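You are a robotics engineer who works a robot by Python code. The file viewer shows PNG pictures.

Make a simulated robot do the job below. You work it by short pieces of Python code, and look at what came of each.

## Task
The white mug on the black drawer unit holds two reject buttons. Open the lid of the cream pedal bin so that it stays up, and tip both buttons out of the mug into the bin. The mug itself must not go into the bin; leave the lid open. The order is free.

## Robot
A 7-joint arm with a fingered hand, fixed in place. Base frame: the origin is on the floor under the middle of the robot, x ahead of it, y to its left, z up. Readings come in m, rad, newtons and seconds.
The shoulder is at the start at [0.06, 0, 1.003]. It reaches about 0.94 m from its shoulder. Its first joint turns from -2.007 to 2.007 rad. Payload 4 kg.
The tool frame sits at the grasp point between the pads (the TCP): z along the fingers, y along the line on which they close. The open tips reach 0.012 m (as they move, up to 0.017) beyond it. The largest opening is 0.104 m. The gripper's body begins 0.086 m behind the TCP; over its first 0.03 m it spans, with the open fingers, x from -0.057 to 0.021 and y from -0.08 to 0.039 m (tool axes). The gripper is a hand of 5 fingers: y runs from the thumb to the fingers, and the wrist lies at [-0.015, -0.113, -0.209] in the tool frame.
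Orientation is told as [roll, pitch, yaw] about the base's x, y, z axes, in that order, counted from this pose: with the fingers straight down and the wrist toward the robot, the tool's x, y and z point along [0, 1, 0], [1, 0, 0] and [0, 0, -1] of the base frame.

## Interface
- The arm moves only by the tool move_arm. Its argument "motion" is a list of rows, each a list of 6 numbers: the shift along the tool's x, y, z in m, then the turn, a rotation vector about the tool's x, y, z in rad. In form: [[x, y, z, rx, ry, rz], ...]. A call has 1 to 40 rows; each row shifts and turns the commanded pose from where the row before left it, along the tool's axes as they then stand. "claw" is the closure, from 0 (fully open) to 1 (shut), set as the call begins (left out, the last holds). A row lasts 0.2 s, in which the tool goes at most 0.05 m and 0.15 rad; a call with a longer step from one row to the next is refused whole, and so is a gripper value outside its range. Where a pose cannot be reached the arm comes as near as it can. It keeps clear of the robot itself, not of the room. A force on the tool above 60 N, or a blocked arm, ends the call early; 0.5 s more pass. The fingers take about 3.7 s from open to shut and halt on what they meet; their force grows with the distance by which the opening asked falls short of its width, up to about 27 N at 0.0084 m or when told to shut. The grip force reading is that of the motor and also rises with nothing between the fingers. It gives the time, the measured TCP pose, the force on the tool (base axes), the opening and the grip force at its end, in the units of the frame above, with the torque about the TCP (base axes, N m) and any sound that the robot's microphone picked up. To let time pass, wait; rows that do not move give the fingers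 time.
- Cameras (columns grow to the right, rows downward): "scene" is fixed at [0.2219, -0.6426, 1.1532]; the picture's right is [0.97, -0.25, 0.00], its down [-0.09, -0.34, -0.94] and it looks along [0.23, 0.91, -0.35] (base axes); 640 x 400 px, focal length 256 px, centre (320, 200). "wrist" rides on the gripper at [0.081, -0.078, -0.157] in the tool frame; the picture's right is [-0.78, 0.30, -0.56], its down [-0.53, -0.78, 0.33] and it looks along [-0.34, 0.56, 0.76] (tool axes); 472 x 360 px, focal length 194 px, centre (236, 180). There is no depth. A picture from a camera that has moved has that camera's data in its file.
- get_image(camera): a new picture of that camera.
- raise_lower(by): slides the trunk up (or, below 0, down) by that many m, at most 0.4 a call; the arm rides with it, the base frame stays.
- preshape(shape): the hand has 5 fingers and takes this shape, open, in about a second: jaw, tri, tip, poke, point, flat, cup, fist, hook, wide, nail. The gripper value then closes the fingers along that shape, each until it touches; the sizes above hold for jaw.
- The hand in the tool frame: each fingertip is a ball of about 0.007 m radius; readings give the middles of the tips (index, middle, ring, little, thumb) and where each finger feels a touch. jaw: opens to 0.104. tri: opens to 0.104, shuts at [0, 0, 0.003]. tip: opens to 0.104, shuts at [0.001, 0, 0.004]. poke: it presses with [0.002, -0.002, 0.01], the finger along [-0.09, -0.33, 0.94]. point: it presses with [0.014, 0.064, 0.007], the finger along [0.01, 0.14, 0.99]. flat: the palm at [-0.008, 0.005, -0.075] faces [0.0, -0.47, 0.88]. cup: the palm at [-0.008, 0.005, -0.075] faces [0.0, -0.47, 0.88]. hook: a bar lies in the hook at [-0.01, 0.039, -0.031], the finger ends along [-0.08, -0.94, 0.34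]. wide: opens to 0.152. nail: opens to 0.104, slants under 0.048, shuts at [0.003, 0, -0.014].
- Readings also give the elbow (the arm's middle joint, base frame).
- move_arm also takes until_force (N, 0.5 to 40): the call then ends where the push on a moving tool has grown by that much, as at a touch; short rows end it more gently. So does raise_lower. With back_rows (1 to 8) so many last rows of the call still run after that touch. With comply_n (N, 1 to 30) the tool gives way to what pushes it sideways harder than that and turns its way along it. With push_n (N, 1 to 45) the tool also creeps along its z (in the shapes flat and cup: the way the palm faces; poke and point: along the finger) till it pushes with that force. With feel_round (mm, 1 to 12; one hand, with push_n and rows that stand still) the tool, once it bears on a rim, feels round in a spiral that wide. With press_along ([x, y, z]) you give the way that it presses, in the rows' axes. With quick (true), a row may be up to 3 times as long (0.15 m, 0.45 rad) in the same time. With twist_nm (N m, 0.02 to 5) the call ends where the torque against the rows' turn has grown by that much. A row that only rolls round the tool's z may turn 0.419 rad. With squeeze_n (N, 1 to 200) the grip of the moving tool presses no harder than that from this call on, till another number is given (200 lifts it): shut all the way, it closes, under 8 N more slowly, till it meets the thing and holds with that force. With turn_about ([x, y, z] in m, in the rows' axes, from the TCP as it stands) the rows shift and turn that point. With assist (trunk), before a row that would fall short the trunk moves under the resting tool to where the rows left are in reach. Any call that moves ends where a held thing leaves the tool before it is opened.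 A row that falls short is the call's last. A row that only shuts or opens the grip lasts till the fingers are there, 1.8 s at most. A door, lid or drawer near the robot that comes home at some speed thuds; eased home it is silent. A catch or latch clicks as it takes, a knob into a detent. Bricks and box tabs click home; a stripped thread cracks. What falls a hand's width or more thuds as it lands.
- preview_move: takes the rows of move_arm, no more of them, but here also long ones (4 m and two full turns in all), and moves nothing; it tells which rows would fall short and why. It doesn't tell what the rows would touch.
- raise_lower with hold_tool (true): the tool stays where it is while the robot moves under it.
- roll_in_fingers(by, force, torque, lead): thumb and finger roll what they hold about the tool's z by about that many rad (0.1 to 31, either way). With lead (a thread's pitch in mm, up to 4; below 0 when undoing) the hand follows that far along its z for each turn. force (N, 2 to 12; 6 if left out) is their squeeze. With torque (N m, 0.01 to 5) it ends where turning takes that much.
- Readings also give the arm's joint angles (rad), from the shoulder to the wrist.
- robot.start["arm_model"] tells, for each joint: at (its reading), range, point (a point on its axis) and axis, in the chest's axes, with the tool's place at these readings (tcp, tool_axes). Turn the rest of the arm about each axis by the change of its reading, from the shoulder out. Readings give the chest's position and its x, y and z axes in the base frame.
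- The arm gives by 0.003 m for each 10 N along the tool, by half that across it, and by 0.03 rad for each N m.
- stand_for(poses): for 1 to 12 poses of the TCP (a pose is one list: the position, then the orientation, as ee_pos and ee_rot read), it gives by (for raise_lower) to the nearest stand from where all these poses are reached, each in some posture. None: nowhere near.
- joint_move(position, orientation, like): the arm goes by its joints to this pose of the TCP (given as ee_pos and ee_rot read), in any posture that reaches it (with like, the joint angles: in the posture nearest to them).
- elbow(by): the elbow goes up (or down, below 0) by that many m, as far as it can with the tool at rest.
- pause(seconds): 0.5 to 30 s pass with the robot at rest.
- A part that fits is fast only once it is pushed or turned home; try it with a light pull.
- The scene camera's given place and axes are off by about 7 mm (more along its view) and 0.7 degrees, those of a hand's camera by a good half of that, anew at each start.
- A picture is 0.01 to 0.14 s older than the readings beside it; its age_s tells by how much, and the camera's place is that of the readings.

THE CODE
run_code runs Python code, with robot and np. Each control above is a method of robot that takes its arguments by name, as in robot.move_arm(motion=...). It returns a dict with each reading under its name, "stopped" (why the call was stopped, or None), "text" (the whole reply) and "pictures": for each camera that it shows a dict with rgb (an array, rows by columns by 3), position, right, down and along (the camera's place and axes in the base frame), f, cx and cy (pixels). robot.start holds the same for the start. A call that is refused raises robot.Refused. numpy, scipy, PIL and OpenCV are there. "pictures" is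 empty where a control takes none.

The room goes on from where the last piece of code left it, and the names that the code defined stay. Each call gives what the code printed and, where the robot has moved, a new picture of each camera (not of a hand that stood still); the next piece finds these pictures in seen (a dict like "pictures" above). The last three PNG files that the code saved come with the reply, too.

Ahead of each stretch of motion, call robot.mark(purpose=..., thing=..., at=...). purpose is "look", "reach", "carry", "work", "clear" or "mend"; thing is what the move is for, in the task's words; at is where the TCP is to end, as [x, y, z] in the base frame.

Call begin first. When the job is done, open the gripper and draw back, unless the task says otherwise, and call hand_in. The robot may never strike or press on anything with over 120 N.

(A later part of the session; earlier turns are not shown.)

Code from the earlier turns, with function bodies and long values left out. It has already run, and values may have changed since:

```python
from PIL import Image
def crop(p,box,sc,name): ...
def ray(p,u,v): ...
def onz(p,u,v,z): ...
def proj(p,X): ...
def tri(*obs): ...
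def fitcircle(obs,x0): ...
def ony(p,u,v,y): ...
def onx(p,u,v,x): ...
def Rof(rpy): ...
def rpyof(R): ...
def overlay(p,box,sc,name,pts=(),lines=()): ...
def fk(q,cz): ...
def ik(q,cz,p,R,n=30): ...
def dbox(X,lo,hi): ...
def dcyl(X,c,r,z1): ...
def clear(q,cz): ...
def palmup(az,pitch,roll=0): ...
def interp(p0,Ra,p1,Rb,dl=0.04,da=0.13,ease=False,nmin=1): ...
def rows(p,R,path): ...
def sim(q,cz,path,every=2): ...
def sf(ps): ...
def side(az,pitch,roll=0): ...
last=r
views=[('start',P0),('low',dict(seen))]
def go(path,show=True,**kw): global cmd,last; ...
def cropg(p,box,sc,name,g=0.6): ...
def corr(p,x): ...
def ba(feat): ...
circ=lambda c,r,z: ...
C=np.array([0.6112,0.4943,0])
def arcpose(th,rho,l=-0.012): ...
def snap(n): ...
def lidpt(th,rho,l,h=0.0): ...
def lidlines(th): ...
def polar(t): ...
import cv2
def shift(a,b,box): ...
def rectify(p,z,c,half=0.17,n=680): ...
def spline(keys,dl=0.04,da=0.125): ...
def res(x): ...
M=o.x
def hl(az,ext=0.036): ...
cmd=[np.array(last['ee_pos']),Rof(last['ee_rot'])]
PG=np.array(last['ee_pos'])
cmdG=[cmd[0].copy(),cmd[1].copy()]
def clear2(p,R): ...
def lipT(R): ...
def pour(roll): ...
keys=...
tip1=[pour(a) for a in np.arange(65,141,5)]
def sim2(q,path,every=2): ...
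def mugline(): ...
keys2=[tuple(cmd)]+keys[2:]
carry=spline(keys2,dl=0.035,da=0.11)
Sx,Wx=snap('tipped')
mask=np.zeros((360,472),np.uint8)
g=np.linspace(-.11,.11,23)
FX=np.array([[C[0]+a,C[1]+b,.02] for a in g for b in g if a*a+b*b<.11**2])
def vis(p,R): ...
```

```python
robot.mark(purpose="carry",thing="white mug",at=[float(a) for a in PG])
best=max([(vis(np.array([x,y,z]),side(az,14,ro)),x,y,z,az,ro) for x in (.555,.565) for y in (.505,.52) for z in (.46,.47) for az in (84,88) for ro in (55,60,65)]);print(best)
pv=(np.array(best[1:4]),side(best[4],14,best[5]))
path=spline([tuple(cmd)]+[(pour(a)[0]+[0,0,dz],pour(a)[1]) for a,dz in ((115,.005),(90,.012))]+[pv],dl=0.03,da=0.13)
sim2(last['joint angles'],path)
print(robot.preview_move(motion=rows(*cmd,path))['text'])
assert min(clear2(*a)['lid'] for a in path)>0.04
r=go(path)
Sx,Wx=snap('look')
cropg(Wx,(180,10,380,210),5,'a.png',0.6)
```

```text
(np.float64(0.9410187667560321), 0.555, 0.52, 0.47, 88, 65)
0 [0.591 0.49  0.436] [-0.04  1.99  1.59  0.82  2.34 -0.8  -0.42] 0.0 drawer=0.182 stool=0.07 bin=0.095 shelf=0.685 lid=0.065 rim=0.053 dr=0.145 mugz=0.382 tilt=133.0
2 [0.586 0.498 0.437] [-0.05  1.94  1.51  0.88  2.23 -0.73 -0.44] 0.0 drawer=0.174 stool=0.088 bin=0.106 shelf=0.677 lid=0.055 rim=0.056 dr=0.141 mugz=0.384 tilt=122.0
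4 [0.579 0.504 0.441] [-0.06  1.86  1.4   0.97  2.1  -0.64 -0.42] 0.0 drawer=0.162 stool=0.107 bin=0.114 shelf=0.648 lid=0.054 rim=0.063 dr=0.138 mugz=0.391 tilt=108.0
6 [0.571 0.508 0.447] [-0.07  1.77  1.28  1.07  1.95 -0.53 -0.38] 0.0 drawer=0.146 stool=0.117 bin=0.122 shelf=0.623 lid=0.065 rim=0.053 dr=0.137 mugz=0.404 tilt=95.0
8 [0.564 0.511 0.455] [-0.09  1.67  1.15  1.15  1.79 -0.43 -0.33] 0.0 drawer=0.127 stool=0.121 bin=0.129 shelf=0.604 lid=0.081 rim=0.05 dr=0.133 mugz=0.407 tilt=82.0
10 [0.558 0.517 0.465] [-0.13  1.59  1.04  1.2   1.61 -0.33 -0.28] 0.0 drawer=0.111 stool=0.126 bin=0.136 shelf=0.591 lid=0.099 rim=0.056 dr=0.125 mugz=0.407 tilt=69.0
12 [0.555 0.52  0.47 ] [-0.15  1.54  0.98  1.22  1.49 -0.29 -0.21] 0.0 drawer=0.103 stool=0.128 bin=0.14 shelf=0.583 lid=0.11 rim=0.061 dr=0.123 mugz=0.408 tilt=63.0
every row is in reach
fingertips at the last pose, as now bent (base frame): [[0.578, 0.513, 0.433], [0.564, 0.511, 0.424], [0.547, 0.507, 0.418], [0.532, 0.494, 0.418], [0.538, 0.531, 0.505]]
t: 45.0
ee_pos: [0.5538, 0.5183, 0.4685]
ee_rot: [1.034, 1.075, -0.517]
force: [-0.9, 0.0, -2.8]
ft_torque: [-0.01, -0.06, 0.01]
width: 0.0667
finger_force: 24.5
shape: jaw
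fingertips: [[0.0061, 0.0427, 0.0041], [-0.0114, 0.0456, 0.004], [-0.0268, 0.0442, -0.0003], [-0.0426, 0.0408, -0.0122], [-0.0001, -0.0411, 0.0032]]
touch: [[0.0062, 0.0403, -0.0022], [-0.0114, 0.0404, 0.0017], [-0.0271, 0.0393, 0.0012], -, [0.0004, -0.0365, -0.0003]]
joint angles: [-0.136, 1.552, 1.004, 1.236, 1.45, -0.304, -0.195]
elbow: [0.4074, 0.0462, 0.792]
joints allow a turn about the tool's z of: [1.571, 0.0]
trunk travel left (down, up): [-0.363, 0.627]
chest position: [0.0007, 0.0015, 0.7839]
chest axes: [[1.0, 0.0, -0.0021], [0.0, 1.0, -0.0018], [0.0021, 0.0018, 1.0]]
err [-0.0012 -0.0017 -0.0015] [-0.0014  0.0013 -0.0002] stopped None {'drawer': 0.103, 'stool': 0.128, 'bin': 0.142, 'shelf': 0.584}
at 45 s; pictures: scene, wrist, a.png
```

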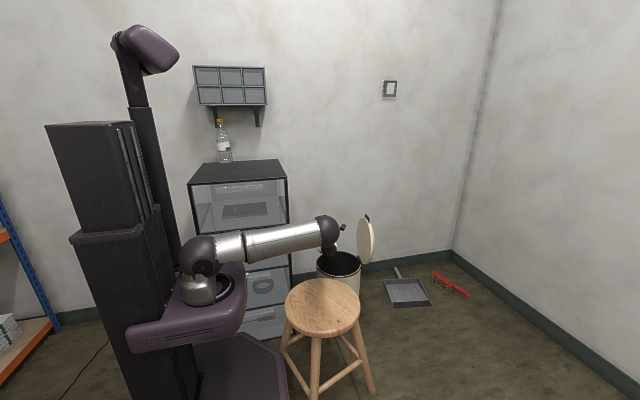

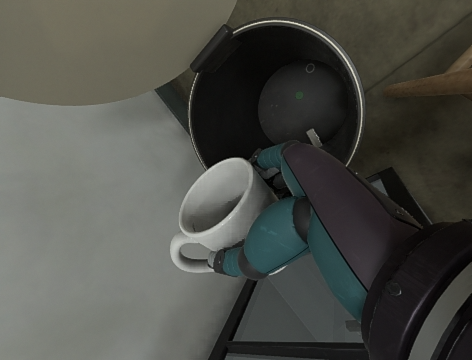

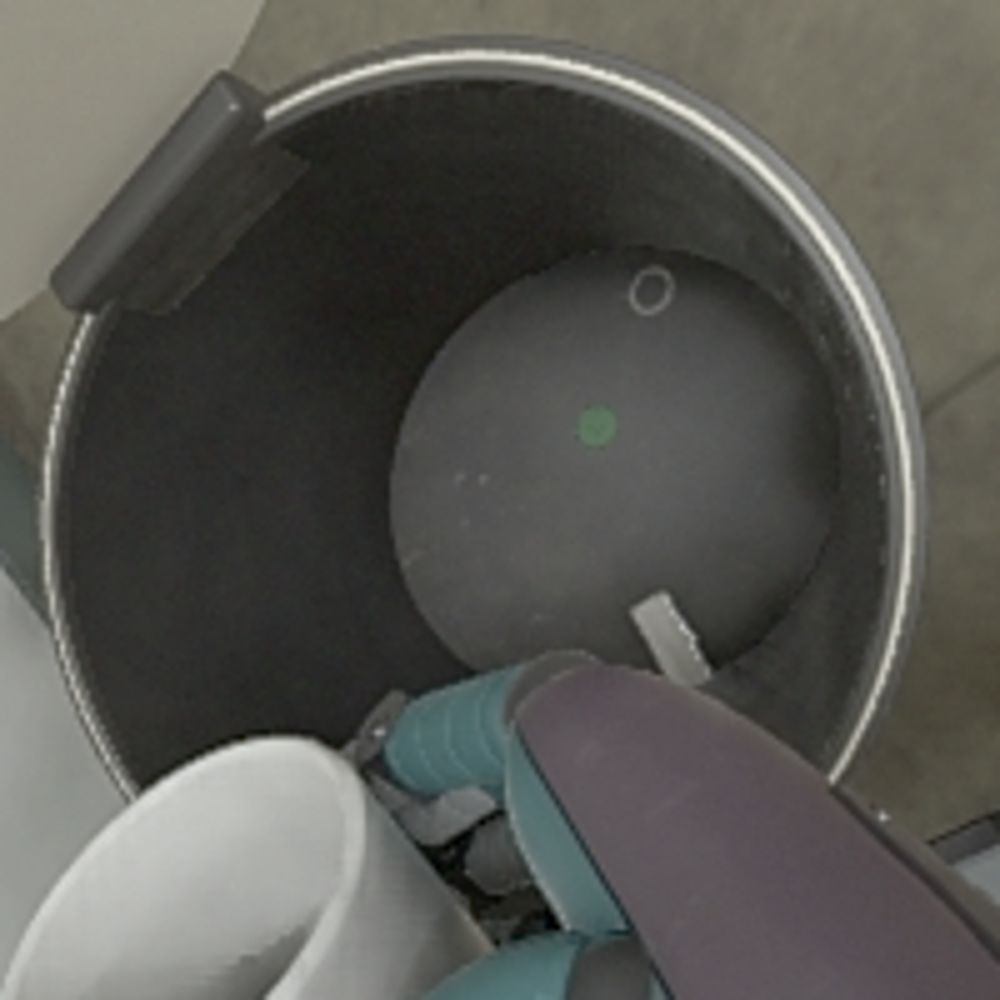

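```python
V=dict(views)
Image.fromarray(np.hstack([cv2.resize(V[n]['wrist']['rgb'][140:300,150:310],None,fx=4,fy=4,interpolation=cv2.INTER_CUBIC) for n in ('grip','look')])).save('a.png')
Rg0=cmdG[1];pg0=cmdG[0]+[0.002,-0.001,0]
back=spline([tuple(cmd),(np.array([0.57,0.515,0.66]),side(102,15,14)),keys[4],keys[3],keys[2],(pg0+[0.02,-0.006,0.036],Rg0),(pg0+[0,0,0.012],Rg0)],dl=0.035,da=0.11)
sim2(last['joint angles'],back)
print(robot.preview_move(motion=rows(*cmd,back))['text'])
```

```text
0 [0.556 0.52  0.475] [-0.14  1.55  1.    1.23  1.42 -0.29 -0.19] 0.0 drawer=0.103 stool=0.13 bin=0.143 shelf=0.583 lid=0.113 rim=0.066 dr=0.124 mugz=0.412 tilt=61.0
2 [0.561 0.518 0.503] [-0.11  1.51  1.    1.29  1.14 -0.26 -0.06] 0.0 drawer=0.105 stool=0.139 bin=0.164 shelf=0.577 lid=0.116 rim=0.096 dr=0.131 mugz=0.436 tilt=52.0
4 [0.566 0.517 0.539] [-0.05  1.51  1.08  1.33  0.87 -0.26 -0.05] 0.0 drawer=0.11 stool=0.154 bin=0.191 shelf=0.562 lid=0.105 rim=0.135 dr=0.142 mugz=0.469 tilt=41.0
6 [0.569 0.516 0.58 ] [ 0.    1.5   1.15  1.37  0.68 -0.25 -0.1 ] 0.0 drawer=0.118 stool=0.176 bin=0.224 shelf=0.529 lid=0.097 rim=0.176 dr=0.155 mugz=0.509 tilt=31.0
8 [0.57  0.515 0.628] [ 0.05  1.47  1.2   1.4   0.55 -0.21 -0.17] 0.0 drawer=0.128 stool=0.207 bin=0.265 shelf=0.493 lid=0.099 rim=0.226 dr=0.162 mugz=0.56 tilt=20.0
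10 [0.569 0.515 0.69 ] [ 0.08  1.38  1.23  1.41  0.5  -0.11 -0.22] 0.0 drawer=0.14 stool=0.254 bin=0.321 shelf=0.455 lid=0.108 rim=0.287 dr=0.154 mugz=0.626 tilt=10.0
12 [0.562 0.517 0.758] [ 0.09  1.26  1.24  1.38  0.5   0.01 -0.23] 0.0 drawer=0.149 stool=0.31 bin=0.383 shelf=0.419 lid=0.143 rim=0.355 dr=0.143 mugz=0.698 tilt=4.0
14 [0.549 0.523 0.825] [ 0.06  1.12  1.21  1.34  0.53  0.16 -0.18] 0.0 drawer=0.15 stool=0.343 bin=0.447 shelf=0.382 lid=0.204 rim=0.419 dr=0.127 mugz=0.767 tilt=0.0
16 [0.526 0.533 0.888] [ 0.    0.96  1.12  1.26  0.56  0.33 -0.06] 0.0 drawer=0.149 stool=0.345 bin=0.51 shelf=0.346 lid=0.271 rim=0.482 dr=0.103 mugz=0.83 tilt=0.0
18 [0.489 0.548 0.943] [-0.06  0.85  1.07  1.19  0.55  0.47  0.06] 0.0 drawer=0.15 stool=0.345 bin=0.565 shelf=0.307 lid=0.339 rim=0.537 dr=0.084 mugz=0.886 tilt=0.0
20 [0.434 0.566 0.978] [-0.12  0.8   1.08  1.16  0.55  0.57  0.12] 0.0 drawer=0.14 stool=0.345 bin=0.601 shelf=0.262 lid=0.396 rim=0.573 dr=0.063 mugz=0.921 tilt=0.0
22 [0.37  0.585 0.992] [-0.18  0.77  1.11  1.17  0.54  0.62  0.12] 0.0 drawer=0.12 stool=0.345 bin=0.616 shelf=0.213 lid=0.445 rim=0.593 dr=0.054 mugz=0.934 tilt=0.0
24 [0.304 0.604 0.995] [-0.25  0.77  1.14  1.19  0.54  0.64  0.12] 0.0 drawer=0.105 stool=0.345 bin=0.625 shelf=0.17 lid=0.484 rim=0.61 dr=0.056 mugz=0.937 tilt=0.0
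26 [0.239 0.624 0.992] [-0.37  0.81  1.15  1.14  0.51  0.72  0.11] 0.0 drawer=0.099 stool=0.345 bin=0.632 shelf=0.135 lid=0.523 rim=0.629 dr=0.053 mugz=0.934 tilt=0.0
28 [0.194 0.638 0.961] [-0.44  0.87  1.16  1.16  0.5   0.71  0.05] 0.0 drawer=0.068 stool=0.345 bin=0.612 shelf=0.124 lid=0.537 rim=0.617 dr=0.022 mugz=0.903 tilt=0.0
29 [0.188 0.64  0.952] [-0.44  0.88  1.17  1.19  0.5   0.68  0.03] 0.0 drawer=0.059 stool=0.345 bin=0.606 shelf=0.125 lid=0.537 rim=0.611 dr=0.014 mugz=0.895 tilt=0.0
every row is in reach
fingertips at the last pose, as now bent (base frame): [[0.196, 0.68, 0.956], [0.201, 0.68, 0.939], [0.208, 0.676, 0.925], [0.222, 0.668, 0.913], [0.17, 0.6, 0.95]]
at 45 s; pictures: scene, wrist, a.png
```

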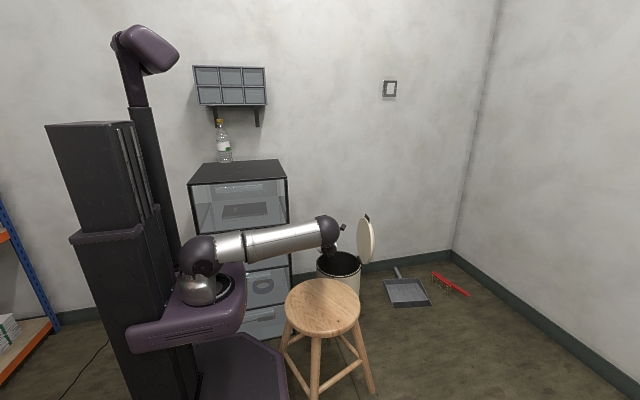

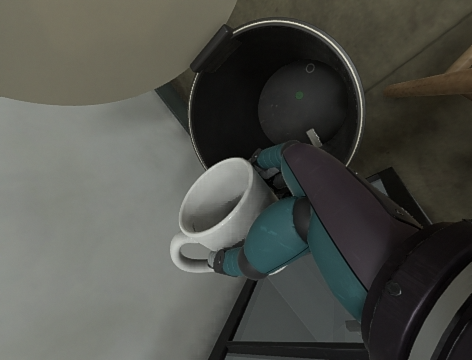

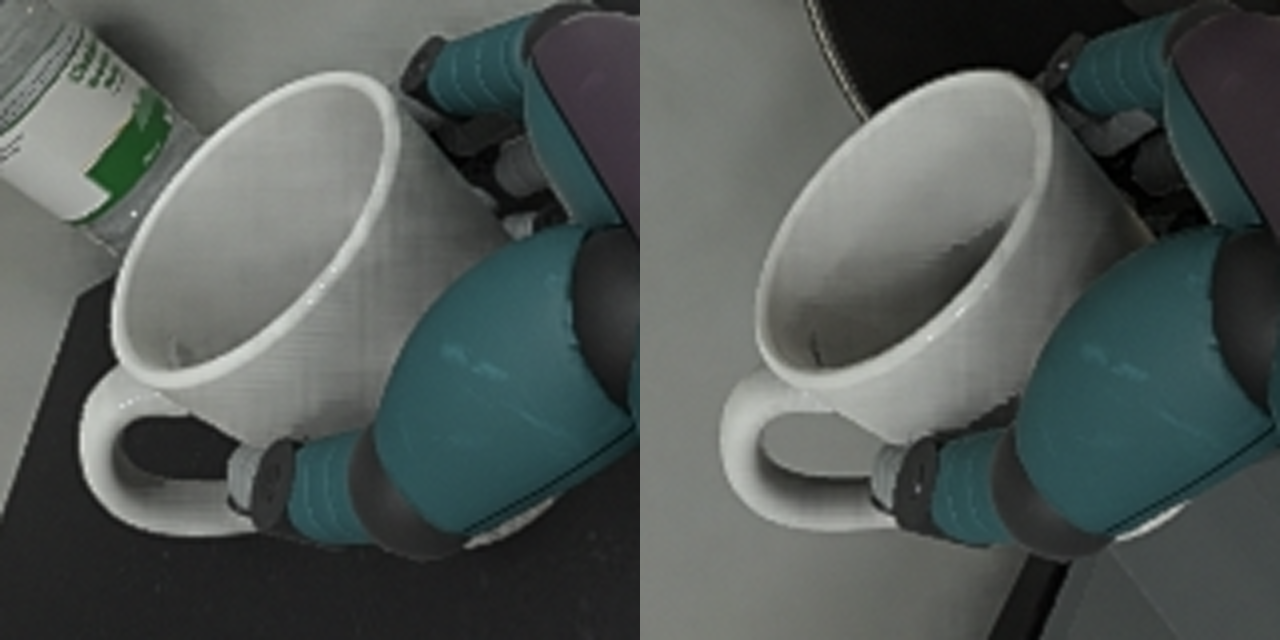

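```python
Rp=side(160,17)
back=spline([tuple(cmd),(np.array([0.57,0.515,0.66]),side(102,15,14)),keys[4],keys[3],keys[2],(pg0+[0.02,-0.006,0.036],Rp),(pg0+[0,0,0.012],Rp)],dl=0.035,da=0.11)
r=go(back)
if not r['stopped']:
    r=go([(pg0+[0,0,dz],Rp) for dz in (0.008,0.005,0.003,0.001,-0.001,-0.003,-0.005)],until_force=3.5)
Sx,Wx=snap('down')
overlay(Wx,(110,120,330,320),4,'a.png',[],[circ(M,M[3],M[2]),circ(M,M[3]-.002,.88)])
cropg(Sx,(210,100,310,190),10,'b.png',0.9)
```

```text
t: 51.4
ee_pos: [0.1851, 0.6361, 0.9516]
ee_rot: [1.274, -0.002, 1.223]
force: [-0.2, -0.4, -2.8]
ft_torque: [0.04, -0.01, 0.0]
width: 0.0657
finger_force: 24.1
shape: jaw
fingertips: [[0.0067, 0.0419, 0.0041], [-0.0115, 0.0441, 0.0036], [-0.0273, 0.0438, -0.0001], [-0.0424, 0.0404, -0.0107], [-0.0001, -0.0411, 0.0032]]
touch: [[0.0064, 0.0397, -0.0016], [-0.0105, 0.0394, 0.0026], [-0.0266, 0.0391, 0.0012], [-0.0422, 0.0351, -0.0092], [0.0001, -0.0369, 0.0003]]
joint angles: [-0.424, 0.862, 1.183, 1.203, 0.461, 0.681, 0.052]
elbow: [0.3042, 0.1089, 1.0115]
joints allow a turn about the tool's z of: [1.396, -1.745]
trunk travel left (down, up): [-0.363, 0.627]
chest position: [0.0007, 0.002, 0.7834]
chest axes: [[1.0, 0.0, -0.0013], [0.0, 1.0, -0.0023], [0.0013, 0.0023, 1.0]]
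err [-0.0029 -0.0039 -0.0008] [ 0.0018 -0.0008  0.0013] stopped None {'drawer': 0.065, 'stool': 0.345, 'bin': 0.612, 'shelf': 0.128}
t: 53.4
ee_pos: [0.1882, 0.6395, 0.9389]
ee_rot: [1.274, -0.004, 1.223]
force: [-0.4, 0.6, -1.5]
ft_torque: [0.03, -0.03, 0.02]
width: 0.0654
finger_force: 23.9
shape: jaw
fingertips: [[0.0055, 0.0429, 0.0045], [-0.0115, 0.0441, 0.0036], [-0.028, 0.043, 0.0004], [-0.0424, 0.0418, -0.0123], [0.0011, -0.0416, 0.0025]]
touch: [[0.0055, 0.0402, -0.0022], [-0.0108, 0.0388, 0.0026], [-0.027, 0.0378, 0.0011], -, [0.0022, -0.0369, -0.0002]]
joint angles: [-0.428, 0.887, 1.182, 1.211, 0.459, 0.667, 0.03]
elbow: [0.3061, 0.1122, 1.0052]
joints allow a turn about the tool's z of: [1.396, -1.745]
trunk travel left (down, up): [-0.364, 0.626]
chest position: [0.0007, 0.002, 0.7833]
chest axes: [[1.0, 0.0, -0.0012], [-0.0001, 1.0, -0.0023], [0.0012, 0.0023, 1.0]]
stopped in row 7: the force on the tool changed by as much as was asked; the commanded pose now lies on the row's line, as far along as the tool got
err [ 0.0002 -0.0005  0.0035] [ 0.0037 -0.0015  0.0013] stopped stopped in row 7: the force on the tool changed by as much as was asked; the commanded pose now lies on the row's line, as far along as the tool got {'drawer': 0.052, 'stool': 0.345, 'bin': 0.6, 'shelf': 0.13}
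at 53 s; pictures: scene, wrist, a.png, b.png
```

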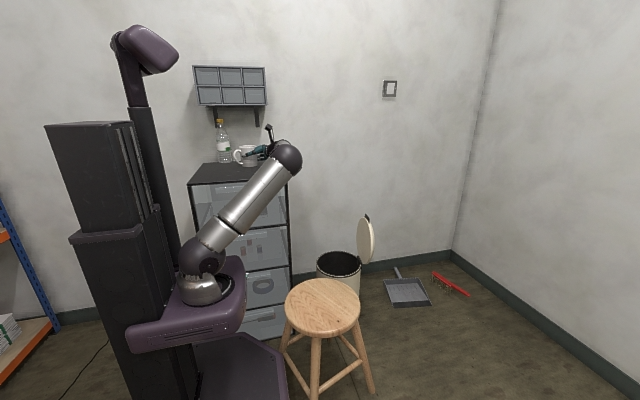

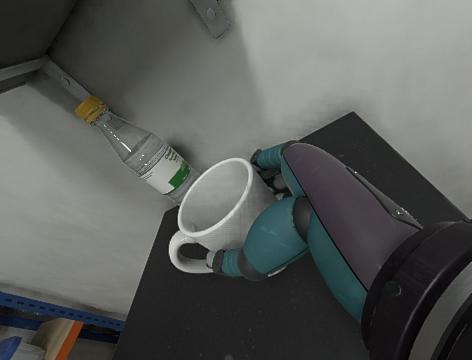

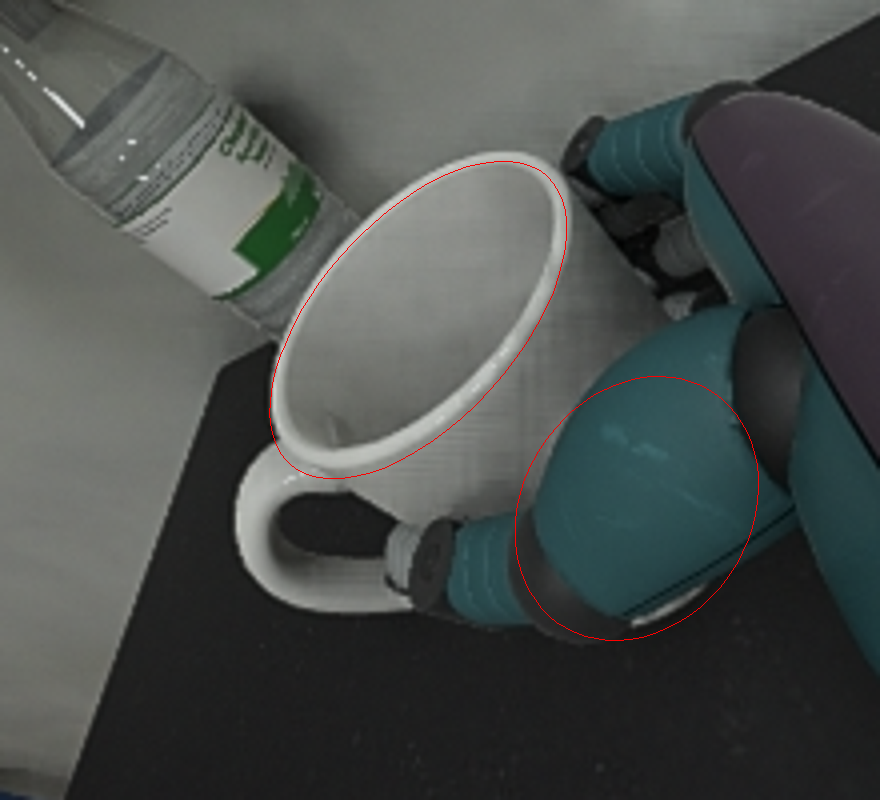

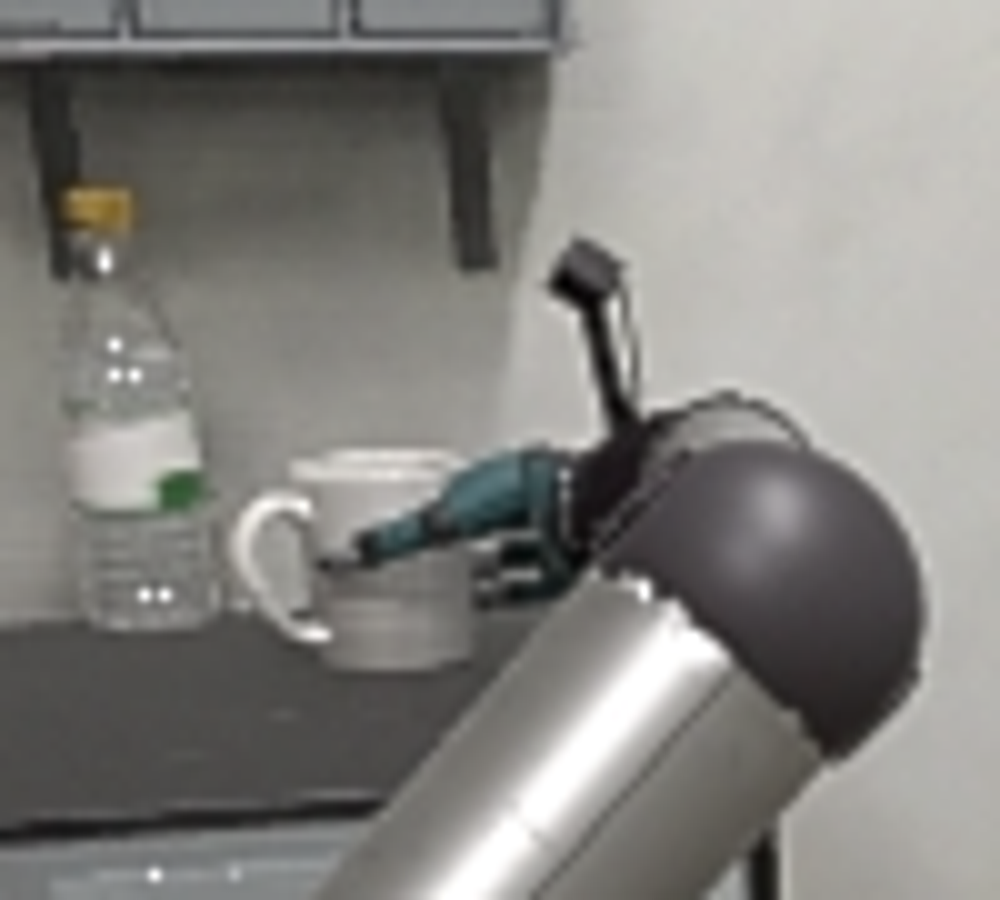

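```python
pe=cmd[0]-cmd[1][:,2]*0.17+[0,-0.01,0.01]
robot.mark(purpose="clear",thing="white mug",at=[float(a) for a in pe])
r=go([tuple(cmd)],claw=0.0)
if r['width']>0.098:
    path=spline([tuple(cmd),(cmd[0]-cmd[1][:,2]*0.04,cmd[1]),(cmd[0]-cmd[1][:,2]*0.08,cmd[1]),(pe,cmd[1])],dl=0.03)
    r=go(path)
Sx,Wx=snap('end')
a=np.hstack([dict(views)['pre']['scene']['rgb'][100:330,180:480],Sx['rgb'][100:330,180:480]])
Image.fromarray(cv2.resize(a,None,fx=2.6,fy=2.6,interpolation=cv2.INTER_CUBIC)).save('a.png')
overlay(Wx,(100,150,300,330),4,'b.png',[],[circ(M,M[3],M[2]),hl(207)])
```

```text
t: 54.8
ee_pos: [0.1863, 0.6376, 0.9395]
ee_rot: [1.274, -0.002, 1.223]
force: [-0.3, 0.3, 0.2]
mean force: [-0.11, 0.23, -0.28]
ft_torque: [0.0, 0.01, 0.02]
width: 0.1041
finger_force: 0.1
shape: jaw
fingertips: [[0.0059, 0.0574, 0.003], [-0.0107, 0.0593, 0.0038], [-0.0276, 0.0588, 0.0002], [-0.042, 0.0547, -0.0178], [-0.0002, -0.0605, 0.0015]]
joint angles: [-0.426, 0.883, 1.182, 1.215, 0.459, 0.665, 0.031]
elbow: [0.3061, 0.1122, 1.0052]
joints allow a turn about the tool's z of: [1.396, -1.745]
trunk travel left (down, up): [-0.364, 0.626]
chest position: [0.0007, 0.0018, 0.7834]
chest axes: [[1.0, 0.0, -0.0012], [0.0, 1.0, -0.0021], [0.0012, 0.0021, 1.0]]
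err [-0.0019 -0.0019  0.0006] [-0.0019  0.0007 -0.    ] stopped None {'drawer': 0.052, 'stool': 0.345, 'bin': 0.6, 'shelf': 0.13}
t: 57.6
ee_pos: [0.3405, 0.5739, 0.9983]
ee_rot: [1.274, -0.002, 1.223]
force: [-0.6, 0.7, -0.2]
ft_torque: [0.01, 0.02, -0.01]
width: 0.1041
finger_force: 0.1
shape: jaw
fingertips: [[0.0059, 0.0574, 0.003], [-0.0107, 0.0593, 0.0038], [-0.0276, 0.0588, 0.0002], [-0.0415, 0.0544, -0.0163], [-0.0002, -0.0605, 0.0015]]
joint angles: [-0.34, 0.929, 1.117, 0.815, 0.414, 1.124, 0.11]
elbow: [0.3228, 0.0918, 0.9926]
joints allow a turn about the tool's z of: [0.873, -1.222]
trunk travel left (down, up): [-0.364, 0.626]
chest position: [0.001, 0.0017, 0.7834]
chest axes: [[1.0, 0.0, -0.0016], [0.0, 1.0, -0.0019], [0.0016, 0.0019, 1.0]]
err [-0.0005 -0.     -0.0003] [-0.0019  0.0007 -0.    ] stopped None {'drawer': 0.137, 'stool': 0.345, 'bin': 0.63, 'shelf': 0.197}
at 58 s; pictures: scene, wrist, a.png, b.png
```

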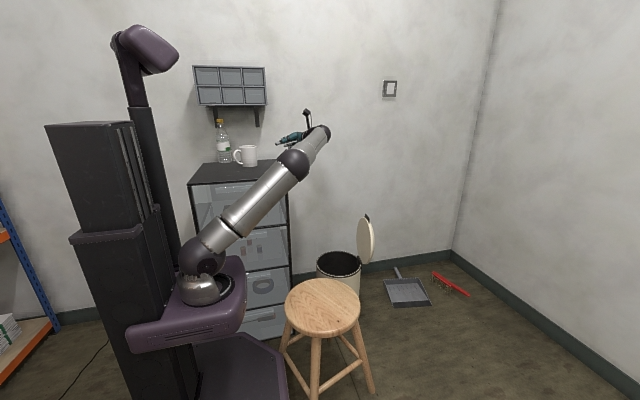

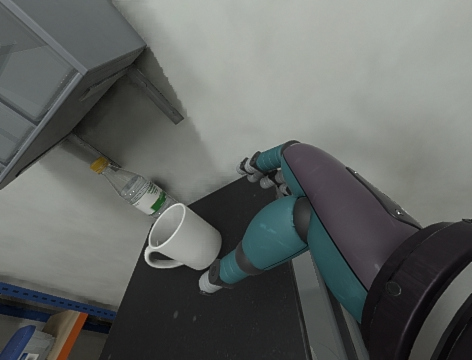

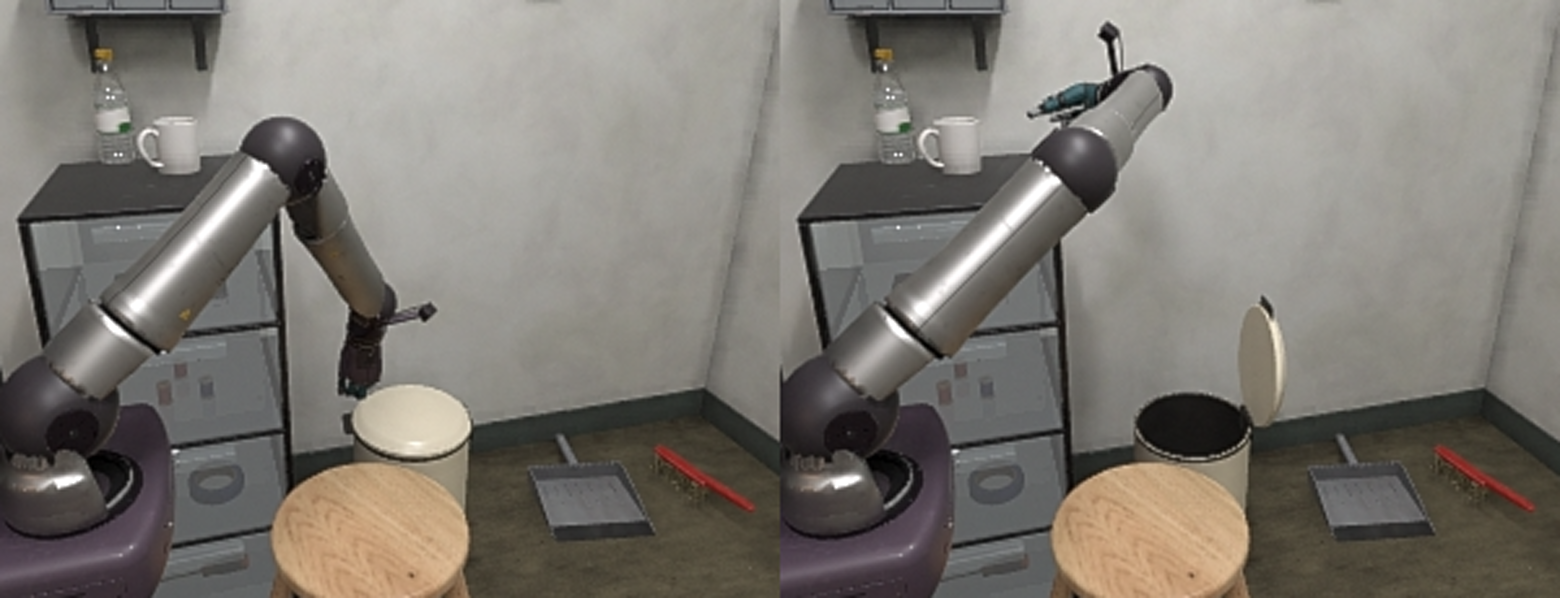

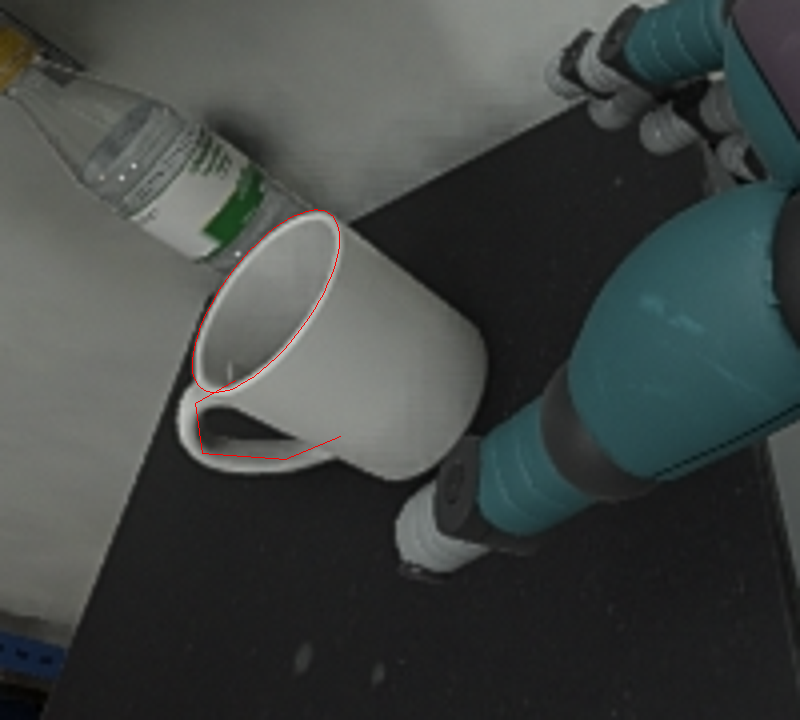

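Request:
hand_in()

```text
Handed in.
```

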